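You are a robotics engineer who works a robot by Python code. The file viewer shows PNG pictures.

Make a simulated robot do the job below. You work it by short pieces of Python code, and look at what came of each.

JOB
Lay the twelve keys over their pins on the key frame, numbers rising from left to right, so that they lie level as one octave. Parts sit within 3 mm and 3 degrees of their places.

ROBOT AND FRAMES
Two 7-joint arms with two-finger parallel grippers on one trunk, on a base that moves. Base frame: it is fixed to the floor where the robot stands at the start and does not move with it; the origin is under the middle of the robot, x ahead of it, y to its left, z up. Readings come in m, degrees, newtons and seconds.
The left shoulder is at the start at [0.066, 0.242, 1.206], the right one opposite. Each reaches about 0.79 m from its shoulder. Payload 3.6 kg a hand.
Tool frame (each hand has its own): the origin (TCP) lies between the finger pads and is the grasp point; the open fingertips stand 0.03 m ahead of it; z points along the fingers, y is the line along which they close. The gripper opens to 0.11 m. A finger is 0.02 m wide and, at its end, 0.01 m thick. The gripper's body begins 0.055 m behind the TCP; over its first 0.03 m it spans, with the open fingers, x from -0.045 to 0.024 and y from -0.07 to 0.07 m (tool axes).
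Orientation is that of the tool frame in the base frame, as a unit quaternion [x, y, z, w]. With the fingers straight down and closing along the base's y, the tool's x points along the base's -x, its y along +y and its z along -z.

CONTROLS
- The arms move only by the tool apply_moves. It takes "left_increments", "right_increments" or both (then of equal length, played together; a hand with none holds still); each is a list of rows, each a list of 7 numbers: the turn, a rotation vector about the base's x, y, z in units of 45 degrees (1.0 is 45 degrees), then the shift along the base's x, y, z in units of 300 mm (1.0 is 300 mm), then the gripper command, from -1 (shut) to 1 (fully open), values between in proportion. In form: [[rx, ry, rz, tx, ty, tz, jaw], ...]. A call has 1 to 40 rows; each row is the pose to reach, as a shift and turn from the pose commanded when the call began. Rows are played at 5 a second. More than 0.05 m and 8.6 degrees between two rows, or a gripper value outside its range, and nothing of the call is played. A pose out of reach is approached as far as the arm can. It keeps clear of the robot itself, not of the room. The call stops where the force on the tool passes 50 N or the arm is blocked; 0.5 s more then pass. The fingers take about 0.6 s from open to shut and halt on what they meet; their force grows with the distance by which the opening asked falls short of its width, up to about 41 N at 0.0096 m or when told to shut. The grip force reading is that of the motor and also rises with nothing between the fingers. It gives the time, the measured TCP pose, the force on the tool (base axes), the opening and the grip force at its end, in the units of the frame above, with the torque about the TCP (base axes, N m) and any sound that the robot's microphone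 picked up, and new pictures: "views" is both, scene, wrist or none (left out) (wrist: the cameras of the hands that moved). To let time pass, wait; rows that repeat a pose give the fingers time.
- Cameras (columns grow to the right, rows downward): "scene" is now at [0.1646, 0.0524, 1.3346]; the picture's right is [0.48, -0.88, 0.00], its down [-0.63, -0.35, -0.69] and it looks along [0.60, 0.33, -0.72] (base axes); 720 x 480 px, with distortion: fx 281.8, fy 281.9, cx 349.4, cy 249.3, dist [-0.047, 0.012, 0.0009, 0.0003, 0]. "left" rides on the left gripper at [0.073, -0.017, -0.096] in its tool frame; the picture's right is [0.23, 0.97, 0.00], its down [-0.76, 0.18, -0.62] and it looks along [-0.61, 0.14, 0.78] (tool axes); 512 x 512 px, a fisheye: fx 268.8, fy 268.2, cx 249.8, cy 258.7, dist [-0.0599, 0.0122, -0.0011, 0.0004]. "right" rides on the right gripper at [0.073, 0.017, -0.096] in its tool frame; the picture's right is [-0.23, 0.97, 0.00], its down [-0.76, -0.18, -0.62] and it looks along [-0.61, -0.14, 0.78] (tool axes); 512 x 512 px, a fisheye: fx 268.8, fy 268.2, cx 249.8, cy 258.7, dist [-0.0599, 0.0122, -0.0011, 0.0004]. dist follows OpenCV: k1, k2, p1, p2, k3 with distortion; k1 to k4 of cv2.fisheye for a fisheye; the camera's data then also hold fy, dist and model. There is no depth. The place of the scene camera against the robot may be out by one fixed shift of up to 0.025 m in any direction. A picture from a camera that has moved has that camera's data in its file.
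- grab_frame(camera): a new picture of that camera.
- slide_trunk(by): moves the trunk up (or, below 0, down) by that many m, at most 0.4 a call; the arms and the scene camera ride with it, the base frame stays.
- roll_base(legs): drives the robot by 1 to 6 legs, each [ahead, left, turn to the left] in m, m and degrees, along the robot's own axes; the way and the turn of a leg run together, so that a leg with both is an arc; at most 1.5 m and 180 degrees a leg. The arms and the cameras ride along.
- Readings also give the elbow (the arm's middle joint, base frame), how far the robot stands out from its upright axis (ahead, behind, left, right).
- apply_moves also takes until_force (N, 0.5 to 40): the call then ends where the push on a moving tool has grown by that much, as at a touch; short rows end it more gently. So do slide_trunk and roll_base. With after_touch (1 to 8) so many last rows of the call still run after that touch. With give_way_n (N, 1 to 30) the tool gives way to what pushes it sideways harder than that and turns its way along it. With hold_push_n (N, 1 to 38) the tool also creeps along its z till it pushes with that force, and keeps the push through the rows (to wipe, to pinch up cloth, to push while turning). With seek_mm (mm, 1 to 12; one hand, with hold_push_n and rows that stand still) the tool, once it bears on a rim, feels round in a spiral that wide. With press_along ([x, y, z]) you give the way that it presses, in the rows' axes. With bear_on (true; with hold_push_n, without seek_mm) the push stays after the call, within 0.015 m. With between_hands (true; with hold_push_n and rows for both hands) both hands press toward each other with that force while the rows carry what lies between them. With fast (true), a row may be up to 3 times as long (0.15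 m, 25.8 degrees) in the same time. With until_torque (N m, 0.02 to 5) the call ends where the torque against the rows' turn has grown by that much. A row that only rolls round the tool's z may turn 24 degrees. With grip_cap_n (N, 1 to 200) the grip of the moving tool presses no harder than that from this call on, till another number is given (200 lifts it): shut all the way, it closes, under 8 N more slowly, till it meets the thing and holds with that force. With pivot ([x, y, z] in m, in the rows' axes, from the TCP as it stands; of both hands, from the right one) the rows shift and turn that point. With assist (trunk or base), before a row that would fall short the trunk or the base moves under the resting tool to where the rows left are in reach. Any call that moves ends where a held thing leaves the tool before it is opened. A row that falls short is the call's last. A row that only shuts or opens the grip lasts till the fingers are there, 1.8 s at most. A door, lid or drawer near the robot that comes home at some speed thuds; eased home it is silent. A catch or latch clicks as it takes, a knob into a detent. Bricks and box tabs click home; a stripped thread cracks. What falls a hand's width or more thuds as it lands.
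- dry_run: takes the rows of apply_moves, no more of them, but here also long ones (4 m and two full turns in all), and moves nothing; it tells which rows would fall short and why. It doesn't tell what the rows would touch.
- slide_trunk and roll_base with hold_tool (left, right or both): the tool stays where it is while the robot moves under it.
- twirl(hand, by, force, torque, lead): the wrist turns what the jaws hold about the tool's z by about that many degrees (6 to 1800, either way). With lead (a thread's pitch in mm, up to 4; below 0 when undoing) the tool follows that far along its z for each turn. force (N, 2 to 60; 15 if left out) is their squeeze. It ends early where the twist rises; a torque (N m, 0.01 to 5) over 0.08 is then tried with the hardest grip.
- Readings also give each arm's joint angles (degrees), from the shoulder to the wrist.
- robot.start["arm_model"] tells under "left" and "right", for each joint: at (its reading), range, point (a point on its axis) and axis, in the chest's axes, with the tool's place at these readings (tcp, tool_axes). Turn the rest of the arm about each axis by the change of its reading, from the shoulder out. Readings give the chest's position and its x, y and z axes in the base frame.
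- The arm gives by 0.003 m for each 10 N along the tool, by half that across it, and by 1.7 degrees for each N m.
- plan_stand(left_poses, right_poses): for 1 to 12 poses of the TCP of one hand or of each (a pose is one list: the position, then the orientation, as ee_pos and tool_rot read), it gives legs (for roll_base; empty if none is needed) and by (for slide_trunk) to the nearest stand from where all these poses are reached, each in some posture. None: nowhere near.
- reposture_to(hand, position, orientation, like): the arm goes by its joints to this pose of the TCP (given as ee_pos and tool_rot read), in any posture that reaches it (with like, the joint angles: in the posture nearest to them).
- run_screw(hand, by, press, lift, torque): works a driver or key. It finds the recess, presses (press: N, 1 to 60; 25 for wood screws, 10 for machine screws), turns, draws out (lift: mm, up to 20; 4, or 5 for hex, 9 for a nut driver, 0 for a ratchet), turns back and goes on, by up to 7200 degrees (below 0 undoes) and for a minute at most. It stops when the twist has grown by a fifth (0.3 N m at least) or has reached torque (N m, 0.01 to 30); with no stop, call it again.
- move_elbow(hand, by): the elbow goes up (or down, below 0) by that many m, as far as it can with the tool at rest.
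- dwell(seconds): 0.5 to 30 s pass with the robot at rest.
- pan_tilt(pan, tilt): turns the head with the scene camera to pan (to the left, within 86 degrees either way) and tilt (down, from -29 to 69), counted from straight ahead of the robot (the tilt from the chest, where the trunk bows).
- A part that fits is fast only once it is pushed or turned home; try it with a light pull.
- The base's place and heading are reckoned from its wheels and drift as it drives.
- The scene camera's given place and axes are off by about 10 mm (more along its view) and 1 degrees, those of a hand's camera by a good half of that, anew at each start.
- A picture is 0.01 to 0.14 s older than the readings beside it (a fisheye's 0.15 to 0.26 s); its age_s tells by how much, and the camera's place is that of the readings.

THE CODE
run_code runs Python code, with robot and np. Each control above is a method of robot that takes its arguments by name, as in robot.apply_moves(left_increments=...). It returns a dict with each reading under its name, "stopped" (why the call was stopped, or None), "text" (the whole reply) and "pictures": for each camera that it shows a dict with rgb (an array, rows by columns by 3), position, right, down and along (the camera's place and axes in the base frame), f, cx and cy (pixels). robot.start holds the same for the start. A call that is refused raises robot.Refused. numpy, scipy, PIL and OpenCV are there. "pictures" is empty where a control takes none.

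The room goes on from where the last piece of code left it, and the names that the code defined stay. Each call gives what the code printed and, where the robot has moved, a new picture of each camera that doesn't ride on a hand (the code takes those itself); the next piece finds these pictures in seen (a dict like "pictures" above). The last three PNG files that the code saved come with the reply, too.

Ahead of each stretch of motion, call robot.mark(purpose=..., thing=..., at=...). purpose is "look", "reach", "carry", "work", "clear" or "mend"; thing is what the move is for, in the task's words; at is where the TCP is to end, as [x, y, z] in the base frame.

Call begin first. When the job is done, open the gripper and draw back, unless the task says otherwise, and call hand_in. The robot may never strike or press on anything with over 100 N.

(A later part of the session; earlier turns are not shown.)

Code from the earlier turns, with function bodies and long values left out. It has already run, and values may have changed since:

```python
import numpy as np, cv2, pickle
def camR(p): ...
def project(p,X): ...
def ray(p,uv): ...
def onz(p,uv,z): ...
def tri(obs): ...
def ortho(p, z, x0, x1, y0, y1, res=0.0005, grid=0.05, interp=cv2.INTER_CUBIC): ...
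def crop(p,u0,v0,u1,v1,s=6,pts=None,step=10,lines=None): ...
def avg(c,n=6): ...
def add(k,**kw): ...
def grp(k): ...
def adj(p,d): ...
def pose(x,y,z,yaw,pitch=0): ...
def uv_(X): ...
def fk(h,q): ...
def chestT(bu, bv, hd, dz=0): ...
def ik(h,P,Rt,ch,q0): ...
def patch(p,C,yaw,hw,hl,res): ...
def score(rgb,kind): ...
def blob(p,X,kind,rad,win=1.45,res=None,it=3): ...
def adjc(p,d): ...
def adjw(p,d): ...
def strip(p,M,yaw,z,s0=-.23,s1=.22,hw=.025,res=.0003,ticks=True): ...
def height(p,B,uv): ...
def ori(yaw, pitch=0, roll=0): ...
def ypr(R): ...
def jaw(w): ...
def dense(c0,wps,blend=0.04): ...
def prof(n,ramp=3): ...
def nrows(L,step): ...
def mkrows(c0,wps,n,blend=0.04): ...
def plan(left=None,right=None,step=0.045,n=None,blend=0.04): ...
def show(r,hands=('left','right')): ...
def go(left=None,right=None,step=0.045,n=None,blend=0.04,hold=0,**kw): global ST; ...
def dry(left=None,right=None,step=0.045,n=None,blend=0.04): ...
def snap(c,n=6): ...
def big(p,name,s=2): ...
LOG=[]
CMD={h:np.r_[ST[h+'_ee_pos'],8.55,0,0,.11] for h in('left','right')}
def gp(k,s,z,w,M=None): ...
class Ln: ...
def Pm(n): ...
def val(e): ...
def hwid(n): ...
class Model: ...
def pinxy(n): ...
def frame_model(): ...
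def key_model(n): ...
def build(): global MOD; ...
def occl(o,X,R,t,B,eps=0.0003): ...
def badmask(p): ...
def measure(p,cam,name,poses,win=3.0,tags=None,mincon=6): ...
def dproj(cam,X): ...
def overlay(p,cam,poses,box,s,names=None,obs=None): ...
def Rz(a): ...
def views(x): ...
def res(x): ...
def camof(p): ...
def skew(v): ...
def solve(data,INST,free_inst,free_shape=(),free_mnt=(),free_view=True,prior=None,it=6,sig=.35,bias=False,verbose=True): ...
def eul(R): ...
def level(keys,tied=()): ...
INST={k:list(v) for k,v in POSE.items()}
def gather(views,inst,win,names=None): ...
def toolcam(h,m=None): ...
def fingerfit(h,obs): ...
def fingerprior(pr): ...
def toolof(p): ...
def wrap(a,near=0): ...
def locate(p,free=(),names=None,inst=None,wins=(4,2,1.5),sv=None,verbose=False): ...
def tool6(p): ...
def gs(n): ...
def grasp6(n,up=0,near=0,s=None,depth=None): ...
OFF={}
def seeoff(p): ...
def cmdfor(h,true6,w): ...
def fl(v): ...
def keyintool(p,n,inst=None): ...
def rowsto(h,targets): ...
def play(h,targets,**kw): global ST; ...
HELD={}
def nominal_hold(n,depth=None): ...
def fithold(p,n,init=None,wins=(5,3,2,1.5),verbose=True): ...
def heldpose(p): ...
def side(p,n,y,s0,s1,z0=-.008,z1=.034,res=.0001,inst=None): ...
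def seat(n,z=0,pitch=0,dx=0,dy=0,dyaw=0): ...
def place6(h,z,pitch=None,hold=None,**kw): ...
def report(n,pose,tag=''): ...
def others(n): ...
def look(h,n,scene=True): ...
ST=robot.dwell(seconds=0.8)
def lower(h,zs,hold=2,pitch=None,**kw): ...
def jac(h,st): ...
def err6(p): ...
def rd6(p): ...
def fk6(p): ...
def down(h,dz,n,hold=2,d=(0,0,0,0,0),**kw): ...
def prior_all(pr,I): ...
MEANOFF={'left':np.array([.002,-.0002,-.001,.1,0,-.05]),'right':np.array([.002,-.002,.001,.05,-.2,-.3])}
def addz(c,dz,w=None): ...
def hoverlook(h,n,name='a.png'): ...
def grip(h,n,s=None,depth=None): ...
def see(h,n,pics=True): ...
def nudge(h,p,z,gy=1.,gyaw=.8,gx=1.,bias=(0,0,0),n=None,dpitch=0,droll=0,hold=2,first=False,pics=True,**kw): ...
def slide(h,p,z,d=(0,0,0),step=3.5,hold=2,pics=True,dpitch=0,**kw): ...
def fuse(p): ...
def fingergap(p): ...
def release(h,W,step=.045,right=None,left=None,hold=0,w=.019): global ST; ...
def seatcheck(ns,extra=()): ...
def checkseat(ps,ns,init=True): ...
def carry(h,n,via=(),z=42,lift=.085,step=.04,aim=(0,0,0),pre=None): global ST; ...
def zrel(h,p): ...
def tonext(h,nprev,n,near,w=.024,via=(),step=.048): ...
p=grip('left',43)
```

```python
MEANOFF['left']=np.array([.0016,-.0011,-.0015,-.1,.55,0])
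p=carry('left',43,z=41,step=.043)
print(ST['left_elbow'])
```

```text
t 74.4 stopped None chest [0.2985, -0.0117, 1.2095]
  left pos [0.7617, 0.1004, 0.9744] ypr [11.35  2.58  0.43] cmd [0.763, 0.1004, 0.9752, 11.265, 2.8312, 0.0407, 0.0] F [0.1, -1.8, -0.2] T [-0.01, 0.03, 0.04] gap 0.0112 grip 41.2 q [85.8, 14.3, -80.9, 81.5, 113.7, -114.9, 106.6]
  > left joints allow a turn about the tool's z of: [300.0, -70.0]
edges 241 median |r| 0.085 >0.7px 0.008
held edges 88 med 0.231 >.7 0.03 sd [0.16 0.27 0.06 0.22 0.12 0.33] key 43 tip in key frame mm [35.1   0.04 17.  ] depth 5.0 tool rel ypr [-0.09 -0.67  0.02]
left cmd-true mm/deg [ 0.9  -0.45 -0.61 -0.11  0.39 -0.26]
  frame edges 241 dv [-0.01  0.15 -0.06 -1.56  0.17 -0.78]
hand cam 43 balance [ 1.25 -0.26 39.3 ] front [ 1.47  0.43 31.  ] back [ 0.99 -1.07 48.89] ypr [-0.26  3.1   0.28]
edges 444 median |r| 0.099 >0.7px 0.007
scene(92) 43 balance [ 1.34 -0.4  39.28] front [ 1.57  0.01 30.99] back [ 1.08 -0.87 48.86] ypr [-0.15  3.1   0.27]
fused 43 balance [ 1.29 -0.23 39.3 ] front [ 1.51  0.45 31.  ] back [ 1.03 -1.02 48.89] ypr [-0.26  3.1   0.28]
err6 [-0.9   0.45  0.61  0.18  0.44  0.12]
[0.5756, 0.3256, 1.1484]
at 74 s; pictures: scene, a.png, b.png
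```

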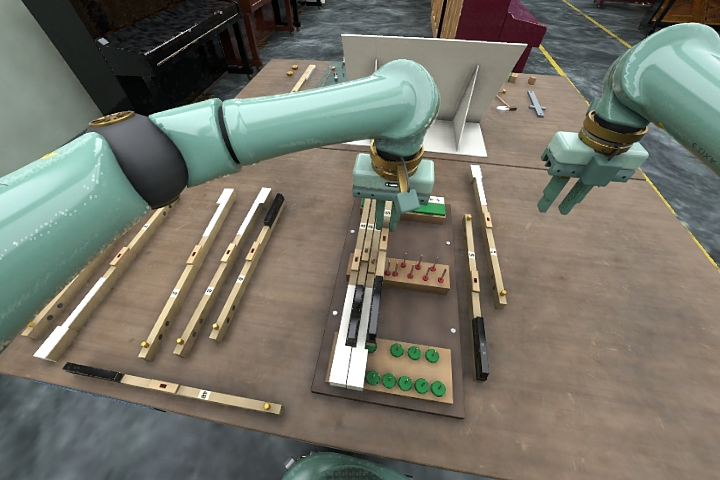

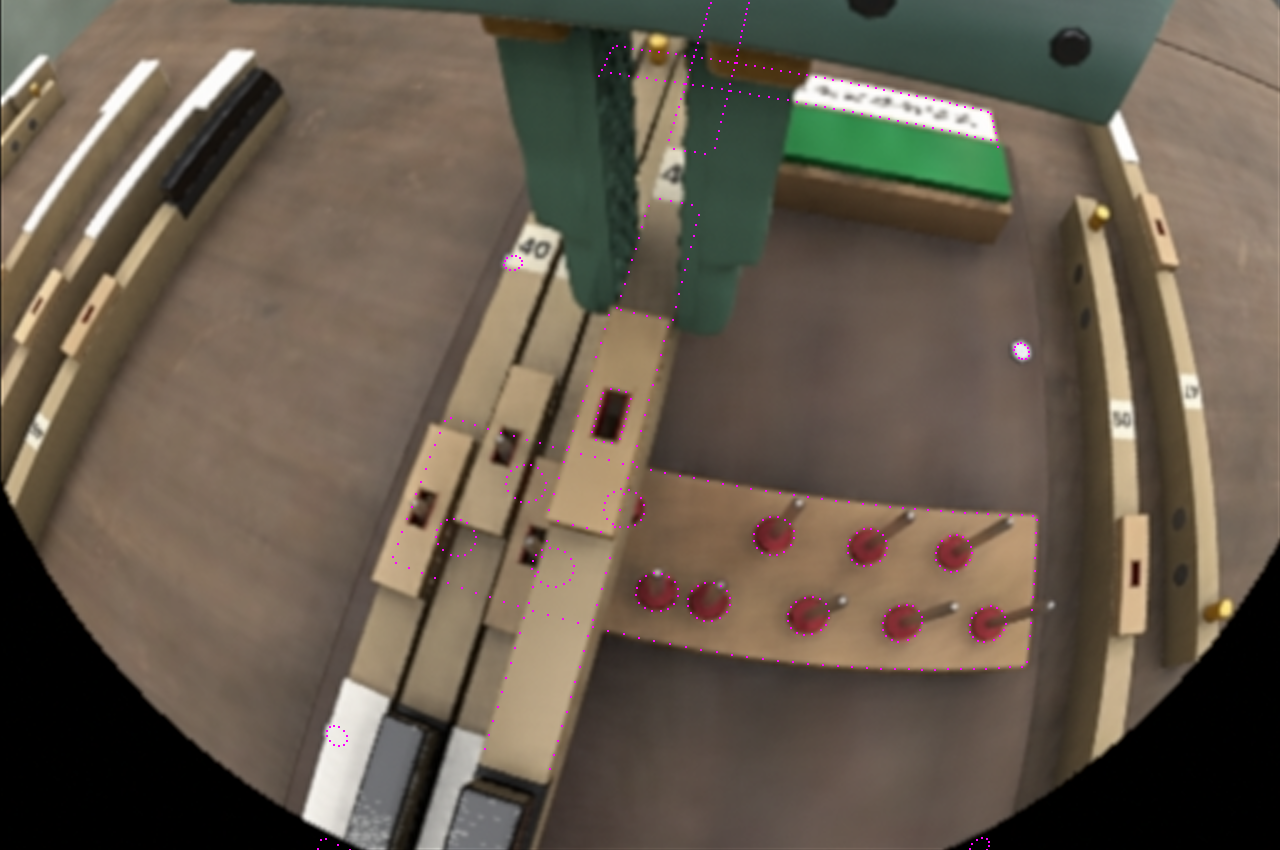

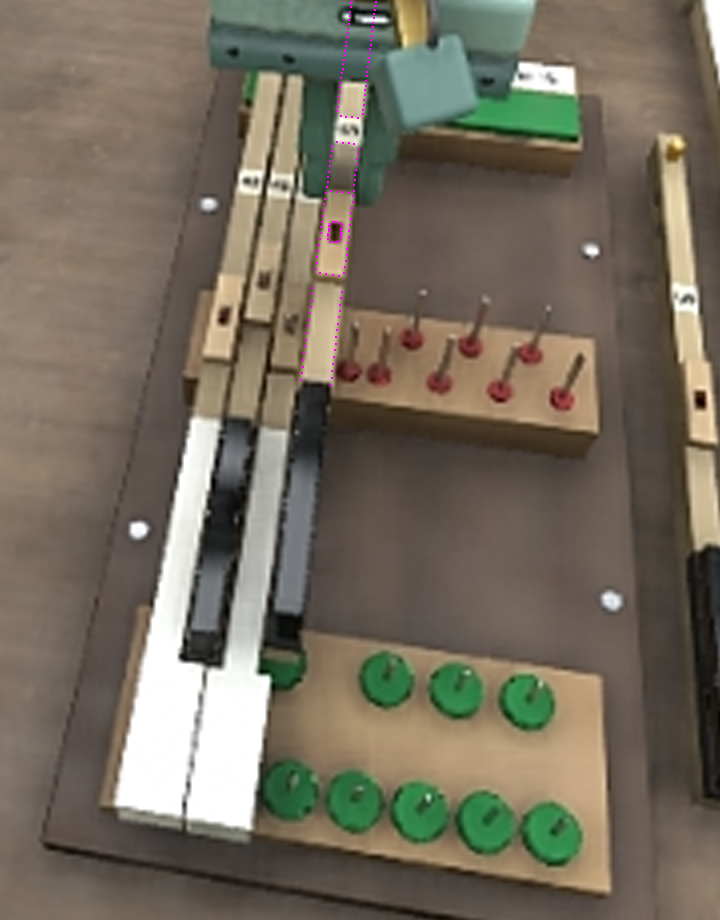

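```python
p=slide('left',p,30.5,d=(-.6,.25,.15),dpitch=-.7,step=2.8,until_force=5,pics=False)
```

```text
t 76.0 stopped None chest [0.2987, -0.0117, 1.2096]
  left pos [0.7612, 0.102, 0.9677] ypr [11.93  1.63  0.18] cmd [0.7623, 0.1005, 0.9664, 11.415, 2.1312, 0.0407, 0.0] F [1.8, 1.1, 1.5] T [0.02, -0.05, -0.03] gap 0.0112 grip 41.4 q [85.1, 14.4, -81.0, 81.0, 113.6, -114.5, 106.3]
  > left joints allow a turn about the tool's z of: [290.0, -70.0]
force in frame [2.  0.7 1.5] torque [ 0.01 -0.05 -0.03]
edges 214 median |r| 0.084 >0.7px 0.0
held edges 90 med 0.24 >.7 0.04 sd [0.16 0.27 0.06 0.21 0.12 0.33] key 43 tip in key frame mm [35.16  0.11 16.96] depth 5.04 tool rel ypr [-0.06 -0.52  0.02]
left cmd-true mm/deg [ 1.82 -1.44 -3.04 -0.5   0.56 -0.17]
  frame edges 214 dv [ 0.04  0.02  0.12 -1.57 -0.57  0.4 ]
hand cam 43 balance [-0.9   0.7  33.55] front [-0.79  0.01 27.94] back [-1.02  1.5  40.02] ypr [0.26 2.1  0.19]
edges 443 median |r| 0.1 >0.7px 0.016
scene(88) 43 balance [-1.16  0.66 33.53] front [-1.05 -0.68 27.95] back [-1.29  2.21 39.97] ypr [0.5  2.08 0.18]
fused 43 balance [-0.89  0.74 33.55] front [-0.79  0.   27.94] back [-1.01  1.59 40.02] ypr [0.28 2.1  0.19]
err6 [-1.82  1.44  3.04  0.06  0.58  0.51]
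at 76 s; pictures: scene
```

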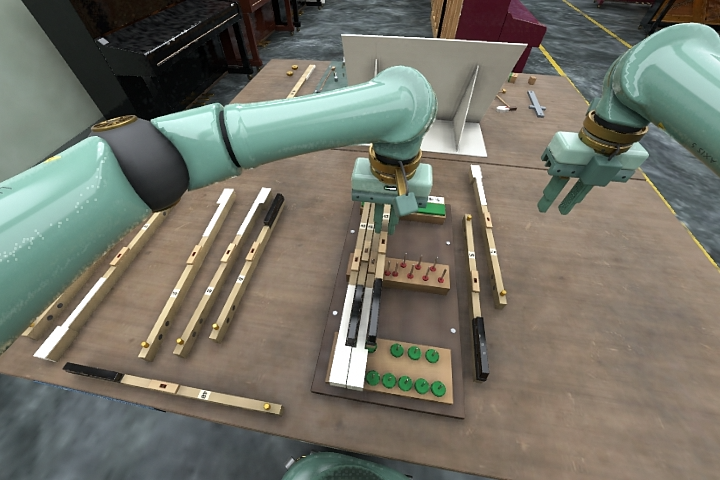

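```python
p['fused'][0][2]-=1.5
p=slide('left',p,16.5,d=(.75,-.35,-.1),step=3.5,until_force=7,pics=False)
```

```text
t 77.8 stopped None chest [0.2986, -0.0116, 1.2095]
  left pos [0.762, 0.1008, 0.9518] ypr [11.82  1.4   0.2 ] cmd [0.7631, 0.1003, 0.9508, 11.315, 2.1312, 0.0407, 0.0] F [0.3, 0.6, 0.0] T [0.02, 0.01, 0.0] gap 0.0112 grip 40.9 q [83.3, 13.9, -81.2, 79.9, 111.0, -112.8, 104.8]
  > left joints allow a turn about the tool's z of: [290.0, -70.0]
force in frame [0.4 0.5 0. ] torque [0.02 0.01 0.  ]
edges 180 median |r| 0.097 >0.7px 0.033
held edges 94 med 0.196 >.7 0.02 sd [0.15 0.26 0.06 0.2  0.12 0.31] key 43 tip in key frame mm [35.1   0.17 17.05] depth 4.95 tool rel ypr [ 0.   -0.63  0.03]
left cmd-true mm/deg [ 1.81 -0.66 -1.67 -0.53  0.59 -0.2 ]
  frame edges 180 dv [-0.01  0.02  0.06 -1.34  0.11 -0.38]
hand cam 43 balance [-0.22 -0.38 16.49] front [-0.11 -0.72 10.66] back [-0.35  0.02 23.23] ypr [0.13 2.18 0.21]
edges 439 median |r| 0.098 >0.7px 0.007
scene(93) 43 balance [ 0.03 -0.37 16.47] front [ 0.14 -1.32 10.68] back [-0.1   0.73 23.17] ypr [0.36 2.17 0.2 ]
fused 43 balance [-0.16 -0.33 16.49] front [-0.05 -0.72 10.66] back [-0.29  0.11 23.23] ypr [0.14 2.18 0.21]
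err6 [-1.81  0.66  1.67  0.08  0.61  0.54]
at 78 s; pictures: scene
```

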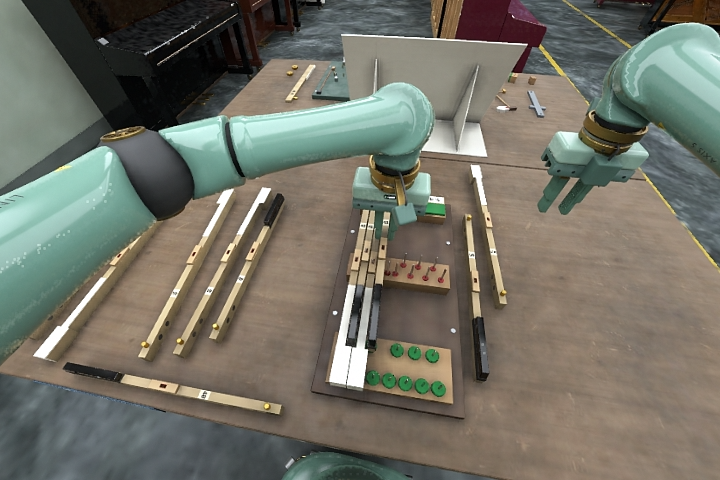

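```python
p=slide('left',p,zrel('left',p),d=(0,.25,-.08),step=2.8,until_force=7,pics=False); fingergap(p)
```

```text
fingertip above seated tops 12.46
t 79.4 stopped None chest [0.2986, -0.0116, 1.2095]
  left pos [0.7627, 0.1008, 0.9429] ypr [11.7   1.52  0.19] cmd [0.7631, 0.1005, 0.9411, 11.235, 2.1312, 0.0407, 0.0] F [-0.3, 0.6, -1.7] T [0.03, 0.03, -0.09] gap 0.0112 grip 40.9 q [82.2, 13.8, -81.3, 79.5, 109.7, -111.9, 104.0]
  > left joints allow a turn about the tool's z of: [290.0, -70.0]
force in frame [-0.2  0.6 -1.7] torque [ 0.04  0.02 -0.09]
edges 179 median |r| 0.08 >0.7px 0.0
held edges 93 med 0.199 >.7 0.01 sd [0.15 0.24 0.06 0.18 0.12 0.3 ] key 43 tip in key frame mm [35.41  0.25 16.68] depth 5.32 tool rel ypr [0.03 0.02 0.03]
left cmd-true mm/deg [ 1.84 -0.43 -2.4  -0.48  0.6  -0.18]
  frame edges 179 dv [-0.03 -0.03  0.03  0.21  0.12  0.21]
hand cam 43 balance [-0.84 -0.36  8.33] front [-0.78 -0.27  4.28] back [-0.9  -0.46 13.01] ypr [-0.03  1.51  0.19]
edges 443 median |r| 0.095 >0.7px 0.011
scene(100) 43 balance [-0.98 -0.32  8.32] front [-0.92 -1.17  4.22] back [-1.05  0.68 13.07] ypr [0.32 1.54 0.18]
fused 43 balance [-0.82 -0.31  8.33] front [-0.77 -0.3   4.28] back [-0.88 -0.32 13.01] ypr [-0.    1.51  0.19]
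err6 [-1.84  0.43  2.4   0.06  0.62  0.48]
fingertip above seated tops 3.54
at 79 s; pictures: scene
```

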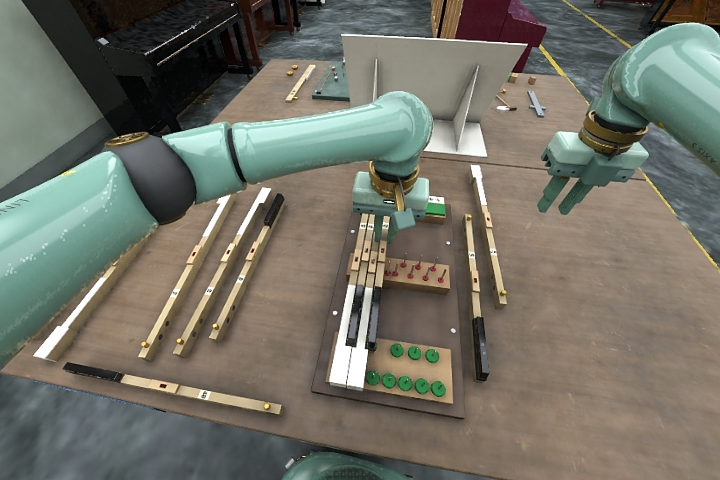

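```python
DEPTH=.0085
PLACEOFF={'left':np.array([.0016,-.0009,-.0015,-.25,.55,-.1])}
PICKOFF={'left':np.array([.0012,.0012,-.001,-.2,.45,-.2])}
def after(ns,h,n):
    s=seatcheck(ns)
    for k in ns: INST[k]=seat(k)
    return hoverlook(h,n,'a.png')
MEANOFF['left']=PICKOFF['left']
if tonext('left',43,44,-170,w=.026): pl=after([42,43],'left',44)
```

```text
t 85.6 stopped None chest [0.2988, -0.0114, 1.2077]
  left pos [0.5946, 0.3723, 0.9141] ypr [-169.09   -0.09    0.24] cmd [0.5962, 0.3723, 0.9132, -169.0251, 0.45, -0.2, 0.026] F [0.4, -0.2, -0.7] T [0.0, -0.02, -0.02] gap 0.0251 grip 0.0 q [28.1, 53.7, -22.5, 118.5, 112.2, -136.8, -88.2]
  > left joints allow a turn about the tool's z of: [90.0, -270.0]
edges 488 median |r| 0.101 >0.7px 0.004
seated 42 balance [ 0.2  -0.3   0.45] front [ 0.2  -0.35  0.12] back [ 0.2  -0.24  0.82] ypr [ 0.02  0.11 -0.02]
seated 43 balance [ 0.14 -0.5   0.48] front [ 0.14 -0.37  0.4 ] back [ 0.14 -0.64  0.58] ypr [-0.05  0.03 -0.02]
edges 632 median |r| 0.142 >0.7px 0.021
left cmd-true mm/deg [ 0.6   0.44 -2.37 -0.01  0.5  -0.26]
key 44 [0.652  0.3823 0.8487] [-168.88   -0.     -0.  ] edges 168 med 0.12 >.7 0.0
key 44 tip in key frame mm [57.29 -0.59 36.87] depth -14.87 tool rel ypr [-0.13 -0.05  0.06]
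at 86 s; pictures: scene, b.png, a.png
```

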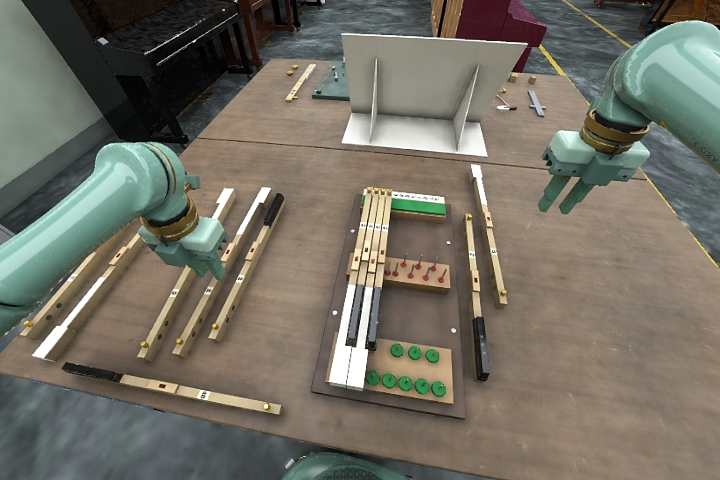

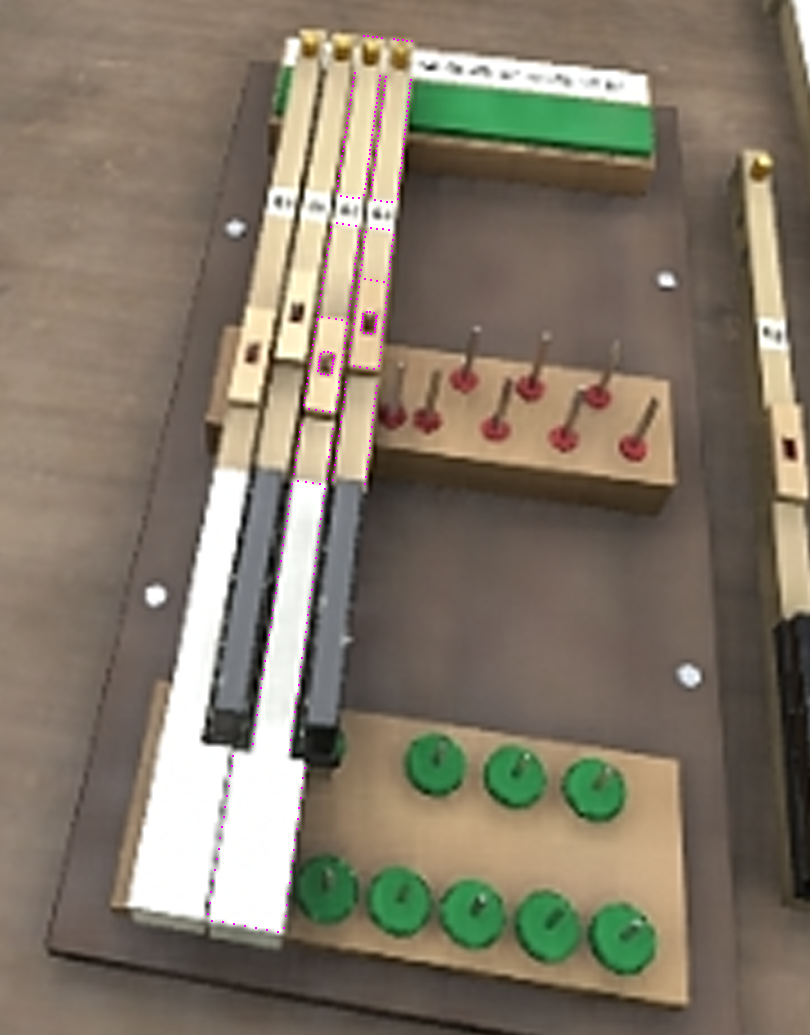

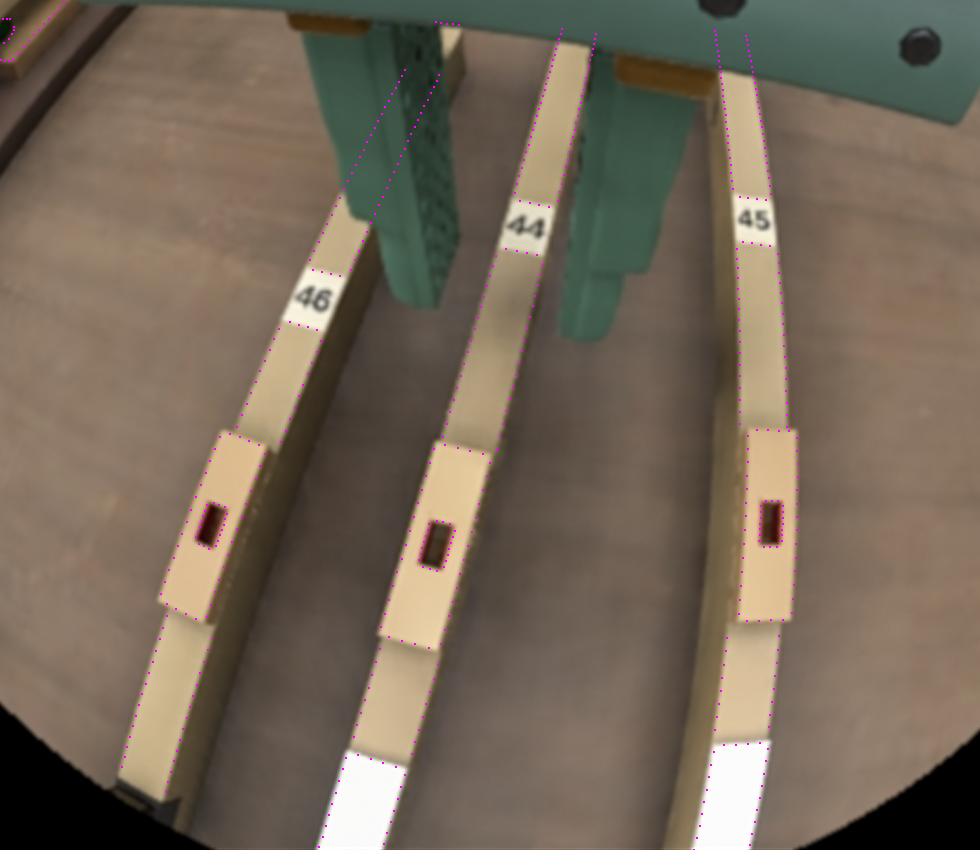

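```python
p=grip('left',44); print(ST['left_elbow'])
```

```text
t 87.4 stopped None chest [0.2988, -0.0113, 1.2078]
  left pos [0.5946, 0.3725, 0.8914] ypr [-168.64    0.09   -0.24] cmd [0.5957, 0.3715, 0.8898, -168.8941, 0.504, -0.2578, 0.0] F [0.4, 0.0, 0.5] T [0.02, -0.03, 0.0] gap 0.0112 grip 41.1 q [24.5, 50.3, -20.7, 116.7, 107.0, -136.3, -91.0]
  > left joints allow a turn about the tool's z of: [90.0, -270.0]
edges 411 median |r| 0.159 >0.7px 0.029
held edges 112 med 0.231 >.7 0.01 sd [0.14 0.15 0.04 0.07 0.07 0.15] key 44 tip in key frame mm [57.26  0.15 13.37] depth 8.63 tool rel ypr [ 0.28  0.01 -0.  ]
left cmd-true mm/deg [ 0.37  0.61 -2.69 -0.3   0.41 -0.03]
[0.3324, 0.4717, 1.0158]
at 87 s; pictures: scene, a.png
```

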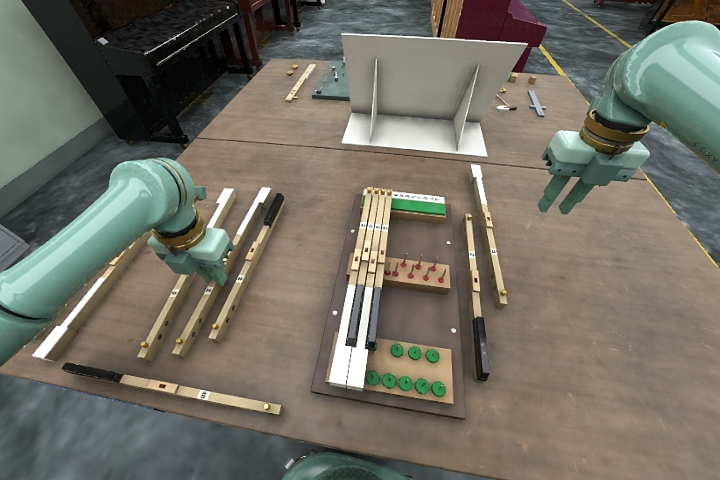

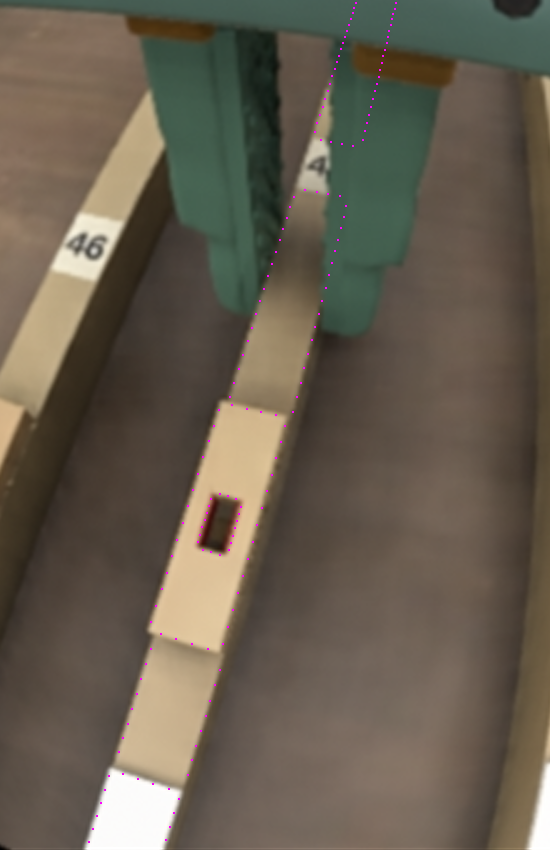

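```python
MEANOFF['left']=PLACEOFF['left']
p=carry('left',44,z=42.5,step=.043)
```

```text
t 94.1 stopped None chest [0.299, -0.0114, 1.2094]
  left pos [0.7658, 0.0852, 0.976] ypr [11.95  2.15 -0.34] cmd [0.766, 0.0868, 0.9742, 11.7461, 2.7593, -0.1155, 0.0] F [0.4, -0.4, -0.4] T [0.01, -0.04, 0.0] gap 0.0112 grip 40.7 q [88.1, 12.2, -83.9, 79.1, 114.5, -111.2, 105.7]
  > left joints allow a turn about the tool's z of: [300.0, -70.0]
edges 207 median |r| 0.075 >0.7px 0.0
held edges 96 med 0.204 >.7 0.06 sd [0.14 0.15 0.05 0.07 0.08 0.15] key 44 tip in key frame mm [57.29  0.17 13.47] depth 8.53 tool rel ypr [ 0.21 -0.11  0.01]
left cmd-true mm/deg [ 1.57  0.59 -2.47 -0.19  0.61  0.13]
  frame edges 207 dv [ 0.03 -0.02 -0.01 -0.98 -0.69  0.71]
hand cam 44 balance [-0.32 -1.67 43.31] front [-0.18 -1.68 36.3 ] back [-0.47 -1.65 51.16] ypr [ 0.    2.26 -0.25]
edges 378 median |r| 0.1 >0.7px 0.008
scene(200) 44 balance [ 0.03 -1.73 43.19] front [ 0.15 -2.27 36.4 ] back [-0.11 -1.12 50.78] ypr [ 0.17  2.19 -0.26]
fused 44 balance [-0.19 -1.6  43.31] front [-0.05 -1.68 36.3 ] back [-0.34 -1.51 51.16] ypr [ 0.03  2.26 -0.25]
err6 [-1.57 -0.59  2.47 -0.25  0.57  0.18]
at 94 s; pictures: scene, a.png, b.png
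```

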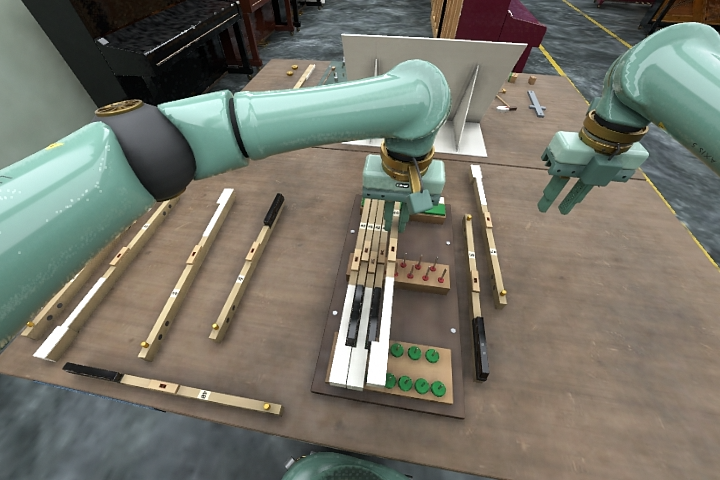

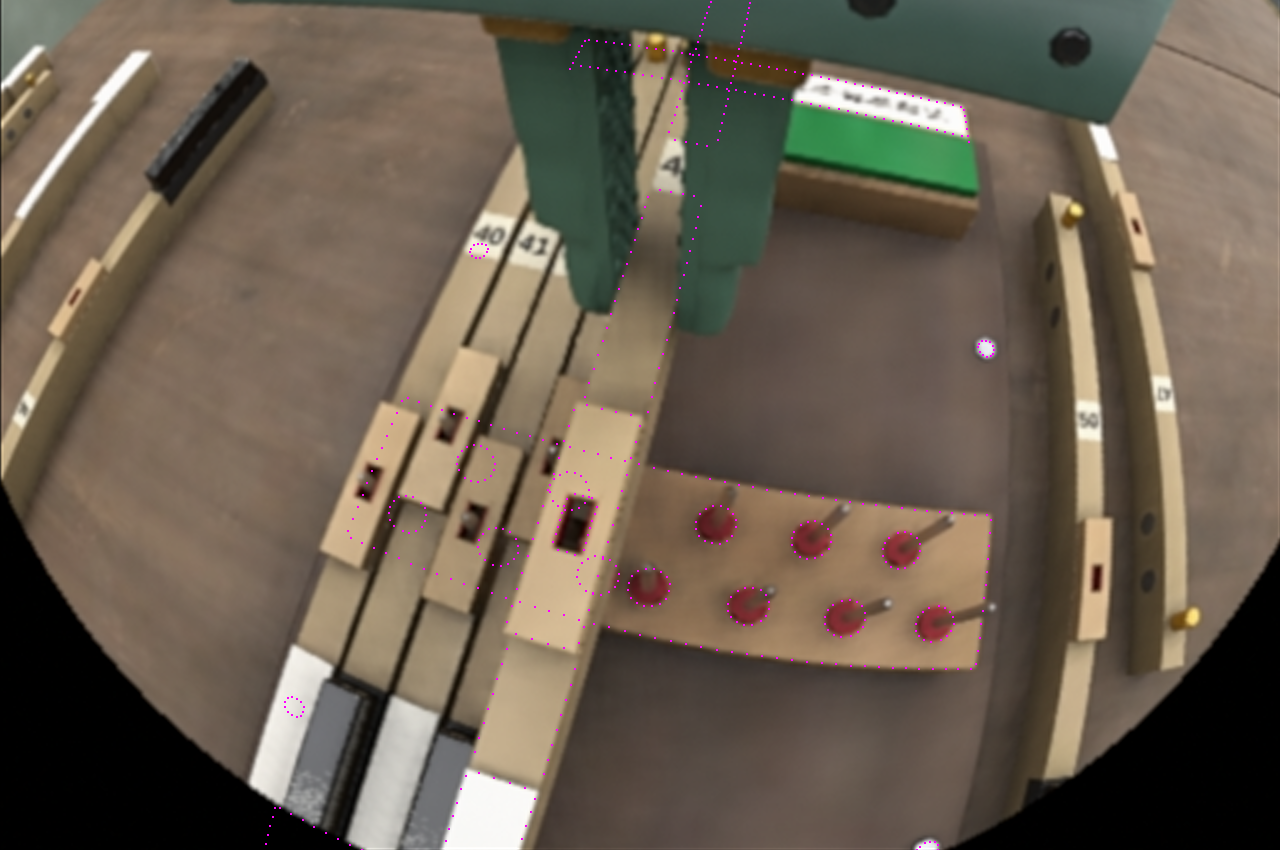

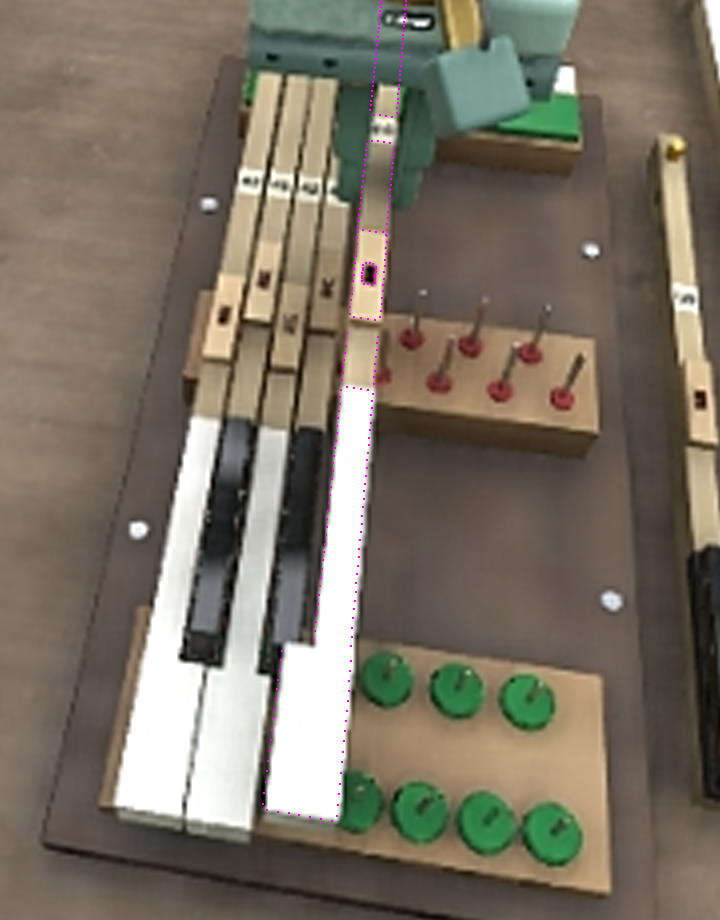

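```python
p=slide('left',p,31.5,d=(.15,1.15,0),step=2.8,until_force=5,pics=False)
```

```text
t 95.9 stopped None chest [0.299, -0.0118, 1.2094]
  left pos [0.7653, 0.0886, 0.9626] ypr [12.4   2.18 -0.12] cmd [0.7659, 0.0879, 0.9623, 11.7461, 2.7593, -0.1155, 0.0] F [0.4, -1.7, 0.1] T [-0.12, 0.01, 0.13] gap 0.0112 grip 41.1 q [86.8, 12.5, -84.3, 79.1, 112.8, -110.2, 105.4]
  > left joints allow a turn about the tool's z of: [290.0, -70.0]
force in frame [ 0.  -1.7  0.1] torque [-0.12  0.03  0.13]
edges 183 median |r| 0.09 >0.7px 0.011
held edges 103 med 0.178 >.7 0.01 sd [0.14 0.14 0.05 0.07 0.07 0.15] key 44 tip in key frame mm [57.29  0.18 13.49] depth 8.51 tool rel ypr [ 0.13 -0.09  0.  ]
left cmd-true mm/deg [ 1.2  -0.73 -2.04 -0.67  0.64 -0.05]
  frame edges 183 dv [-0.05  0.1   0.07 -0.62  0.6   0.96]
hand cam 44 balance [ 0.45  0.28 31.1 ] front [ 0.55 -1.47 24.24] back [ 0.29  2.23 38.79] ypr [ 0.56  2.22 -0.06]
edges 376 median |r| 0.103 >0.7px 0.005
scene(200) 44 balance [ 0.51  0.31 31.03] front [ 0.59 -1.94 24.26] back [ 0.35  2.84 38.62] ypr [ 0.73  2.19 -0.07]
fused 44 balance [ 0.52  0.37 31.1 ] front [ 0.62 -1.42 24.24] back [ 0.37  2.37 38.79] ypr [ 0.58  2.22 -0.06]
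err6 [-1.2   0.73  2.04 -0.09  0.63  0.67]
at 96 s; pictures: scene
```

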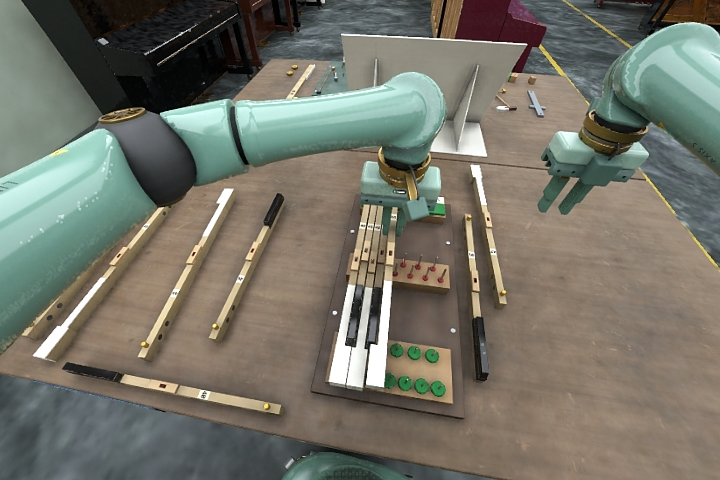

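```python
p=slide('left',p,17.5,d=(-.2,-.8,-.28),step=3.5,until_force=7,pics=False)
```

```text
t 97.5 stopped None chest [0.2992, -0.0114, 1.2094]
  left pos [0.7641, 0.0873, 0.9483] ypr [11.83  2.18 -0.11] cmd [0.7658, 0.0871, 0.9487, 11.4661, 2.7593, -0.1155, 0.0] F [1.2, -0.3, -0.2] T [-0.05, -0.04, 0.02] gap 0.0112 grip 40.7 q [85.2, 12.3, -84.5, 78.8, 110.7, -108.8, 104.2]
  > left joints allow a turn about the tool's z of: [290.0, -70.0]
force in frame [ 1.1 -0.5 -0.2] torque [-0.06 -0.03  0.02]
edges 162 median |r| 0.093 >0.7px 0.006
held edges 106 med 0.209 >.7 0.01 sd [0.14 0.14 0.05 0.07 0.07 0.15] key 44 tip in key frame mm [57.28  0.2  13.5 ] depth 8.5 tool rel ypr [ 0.13 -0.11 -0.  ]
left cmd-true mm/deg [ 1.94 -1.06 -1.41 -0.52  0.54  0.01]
  frame edges 162 dv [-0.09 -0.    0.07 -0.81 -0.8  -0.29]
hand cam 44 balance [-0.32  0.31 16.74] front [-0.19 -0.11  9.51] back [-0.49  0.78 24.83] ypr [ 0.14  2.33 -0.11]
edges 384 median |r| 0.108 >0.7px 0.01
scene(211) 44 balance [-0.15  0.23 16.75] front [-0.02 -0.76  9.45] back [-0.32  1.34 24.93] ypr [ 0.32  2.36 -0.12]
fused 44 balance [-0.23  0.38 16.74] front [-0.09 -0.13  9.51] back [-0.39  0.94 24.83] ypr [ 0.16  2.33 -0.11]
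err6 [-1.94  1.06  1.41 -0.12  0.53  0.52]
at 98 s; pictures: scene
```

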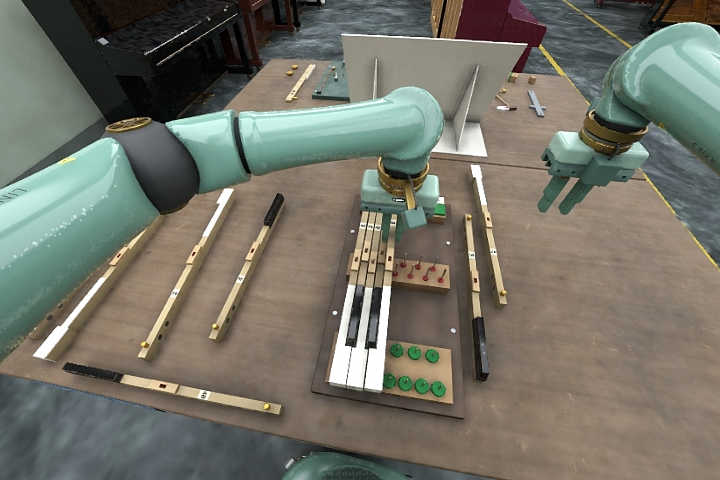

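```python
p=slide('left',p,zrel('left',p),d=(.1,-.1,0),step=2.8,until_force=7,pics=False); fingergap(p)
```

```text
fingertip above seated tops 10.06
t 99.0 stopped None chest [0.299, -0.0113, 1.2094]
  left pos [0.7655, 0.0861, 0.9429] ypr [11.71  2.18 -0.11] cmd [0.766, 0.087, 0.9415, 11.4661, 2.7593, -0.1155, 0.0] F [0.5, 0.1, -0.7] T [0.03, -0.02, -0.07] gap 0.0112 grip 40.9 q [84.4, 12.0, -84.6, 78.1, 109.6, -108.2, 103.3]
  > left joints allow a turn about the tool's z of: [280.0, -70.0]
force in frame [ 0.5 -0.  -0.7] torque [ 0.03 -0.03 -0.07]
edges 162 median |r| 0.109 >0.7px 0.006
held edges 105 med 0.218 >.7 0.01 sd [0.14 0.15 0.05 0.07 0.07 0.16] key 44 tip in key frame mm [57.28  0.22 13.52] depth 8.48 tool rel ypr [ 0.14 -0.18  0.05]
left cmd-true mm/deg [ 1.15 -1.05 -1.24 -0.4   0.64 -0.03]
  frame edges 162 dv [ 0.   -0.04  0.12 -0.3   0.15 -0.6 ]
hand cam 44 balance [0.49 0.16 9.31] front [0.63 0.14 2.16] back [ 0.33  0.18 17.33] ypr [ 0.01  2.31 -0.13]
edges 387 median |r| 0.099 >0.7px 0.01
scene(173) 44 balance [ 0.44 -0.17  9.35] front [ 0.58 -0.67  2.05] back [ 0.27  0.39 17.54] ypr [ 0.16  2.36 -0.14]
fused 44 balance [0.54 0.18 9.31] front [0.68 0.05 2.16] back [ 0.38  0.32 17.33] ypr [ 0.04  2.31 -0.13]
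err6 [-1.15  1.05  1.24 -0.1   0.63  0.4 ]
fingertip above seated tops 2.65
at 99 s; pictures: scene
```

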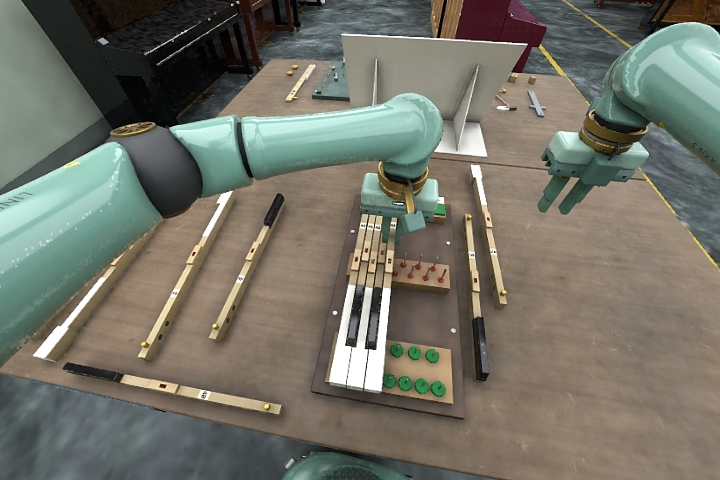

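```python
MEANOFF['left']=np.array([.0006,.0007,-.002,-.15,.45,-.2])
if tonext('left',44,45,-170,w=.026): pl=after([43,44],'left',45)
```

```text
t 105.0 stopped None chest [0.2985, -0.0109, 1.2067]
  left pos [0.5674, 0.43, 0.9128] ypr [-164.49   -0.1     0.13] cmd [0.568, 0.4298, 0.9122, -164.9575, 0.45, -0.2, 0.026] F [0.5, 0.4, 0.2] T [-0.01, -0.02, -0.01] gap 0.025 grip 0.0 q [29.8, 74.9, -33.2, 117.5, 106.6, -106.0, -104.5]
  > left joints allow a turn about the tool's z of: [70.0, -270.0]
edges 433 median |r| 0.096 >0.7px 0.007
seated 43 balance [ 0.08 -0.48  0.7 ] front [0.09 0.5  0.47] back [ 0.08 -1.61  0.96] ypr [-0.37  0.08 -0.04]
seated 44 balance [ 0.1  -0.2   0.72] front [ 0.1  -0.22  0.28] back [ 0.1  -0.17  1.22] ypr [0.01 0.14 0.01]
edges 592 median |r| 0.129 >0.7px 0.034
left cmd-true mm/deg [-0.56  1.33 -1.33 -0.44  0.46 -0.3 ]
key 45 [0.6234 0.4441 0.8486] [-164.82    0.     -0.  ] edges 157 med 0.14 >.7 0.01
key 45 tip in key frame mm [57.02  0.74 34.89] depth -12.89 tool rel ypr [ 0.3  -0.01  0.1 ]
at 105 s; pictures: scene, b.png, a.png
```

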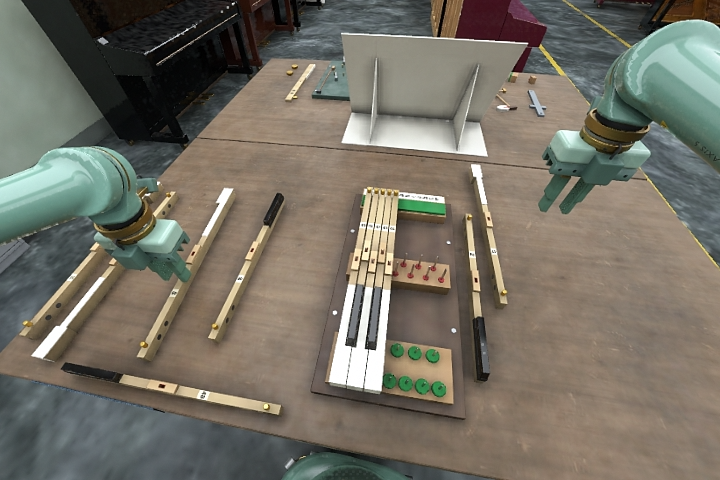

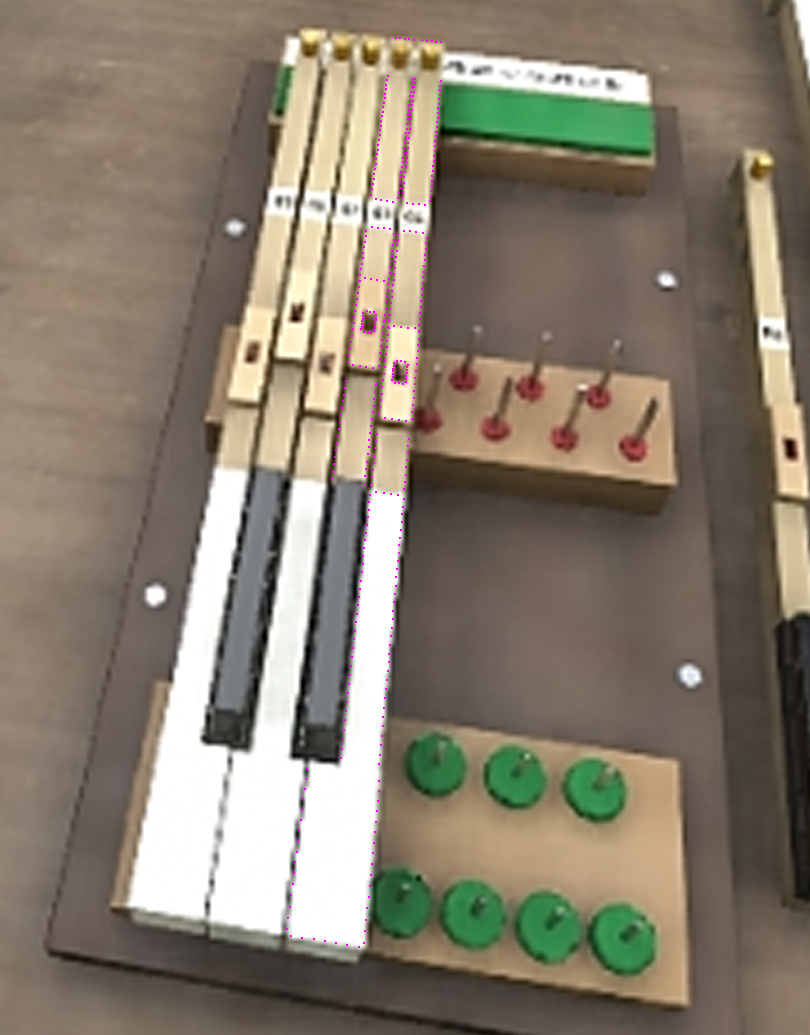

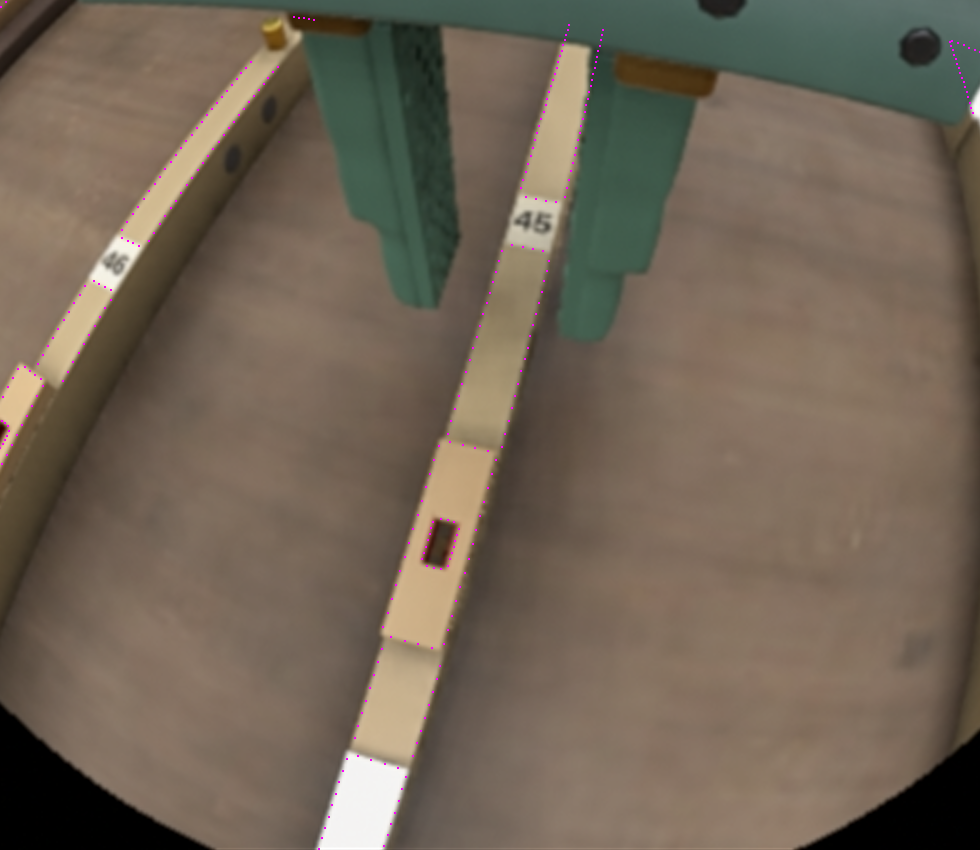

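```python
p=grip('left',45)
def okgrip(h,p):
    g=ST[h+'_finger_gap']; n,R,t=HELD[h]; tip=R.T@(np.array([0,0,.03])-t)*1000
    ok=.0105<g<.0122 and abs(tip[1])<.6 and 5.5<22-tip[2]<11 and np.median(np.abs(p['ho']['r']))<.35
    print('grip ok',ok); return ok
PLACEOFF['left']=np.array([.0016,-.0008,-.0015,-.45,.58,-.05])
if okgrip('left',p):
    MEANOFF['left']=PLACEOFF['left']; p=carry('left',45,z=42.5,step=.043)
```

```text
t 106.8 stopped None chest [0.2986, -0.0121, 1.2093]
  left pos [0.5658, 0.4298, 0.8927] ypr [-164.83    0.05   -0.47] cmd [0.5669, 0.4302, 0.8908, -165.2604, 0.457, -0.2992, 0.0] F [0.4, 0.3, 1.5] T [-0.03, 0.14, -0.01] gap 0.0113 grip 41.0 q [25.7, 72.4, -31.6, 115.9, 102.4, -105.0, -106.2]
  > left joints allow a turn about the tool's z of: [70.0, -280.0]
edges 386 median |r| 0.141 >0.7px 0.047
held edges 112 med 0.236 >.7 0.01 sd [0.14 0.16 0.04 0.07 0.07 0.16] key 45 tip in key frame mm [58.24  0.18 14.4 ] depth 7.6 tool rel ypr [ 0.04 -0.08 -0.02]
left cmd-true mm/deg [-0.01  0.68 -2.38 -0.4   0.36  0.08]
grip ok True
t 113.4 stopped None chest [0.2987, -0.0123, 1.2097]
  left pos [0.7687, 0.0745, 0.9756] ypr [11.48  2.18 -0.1 ] cmd [0.7697, 0.0736, 0.9752, 11.3035, 2.6975, -0.0669, 0.0] F [0.6, 0.2, -1.8] T [0.01, -0.04, -0.01] gap 0.0113 grip 40.7 q [89.1, 10.2, -85.3, 77.1, 115.0, -110.2, 105.0]
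  > left joints allow a turn about the tool's z of: [290.0, -100.0]
edges 187 median |r| 0.098 >0.7px 0.0
held edges 99 med 0.231 >.7 0.22 sd [0.14 0.16 0.05 0.07 0.07 0.16] key 45 tip in key frame mm [58.23  0.24 14.55] depth 7.45 tool rel ypr [ 0.14 -0.13  0.02]
left cmd-true mm/deg [ 2.31 -1.77 -1.19 -0.07  0.54 -0.06]
  frame edges 187 dv [ 0.04  0.01 -0.01 -0.21 -0.08 -0.39]
hand cam 45 balance [-0.44  1.51 41.96] front [-0.33  3.02 34.86] back [-0.6  -0.17 49.92] ypr [-0.49  2.29 -0.02]
edges 317 median |r| 0.1 >0.7px 0.006
scene(201) 45 balance [-0.3   1.56 41.97] front [-0.17  2.07 34.82] back [-0.46  0.99 49.99] ypr [-0.16  2.31 -0.03]
fused 45 balance [-0.35  1.61 41.96] front [-0.24  2.88 34.86] back [-0.51  0.18 49.92] ypr [-0.41  2.29 -0.02]
err6 [-2.31  1.77  1.19 -0.04  0.54  0.07]
at 113 s; pictures: scene, a.png, b.png
```

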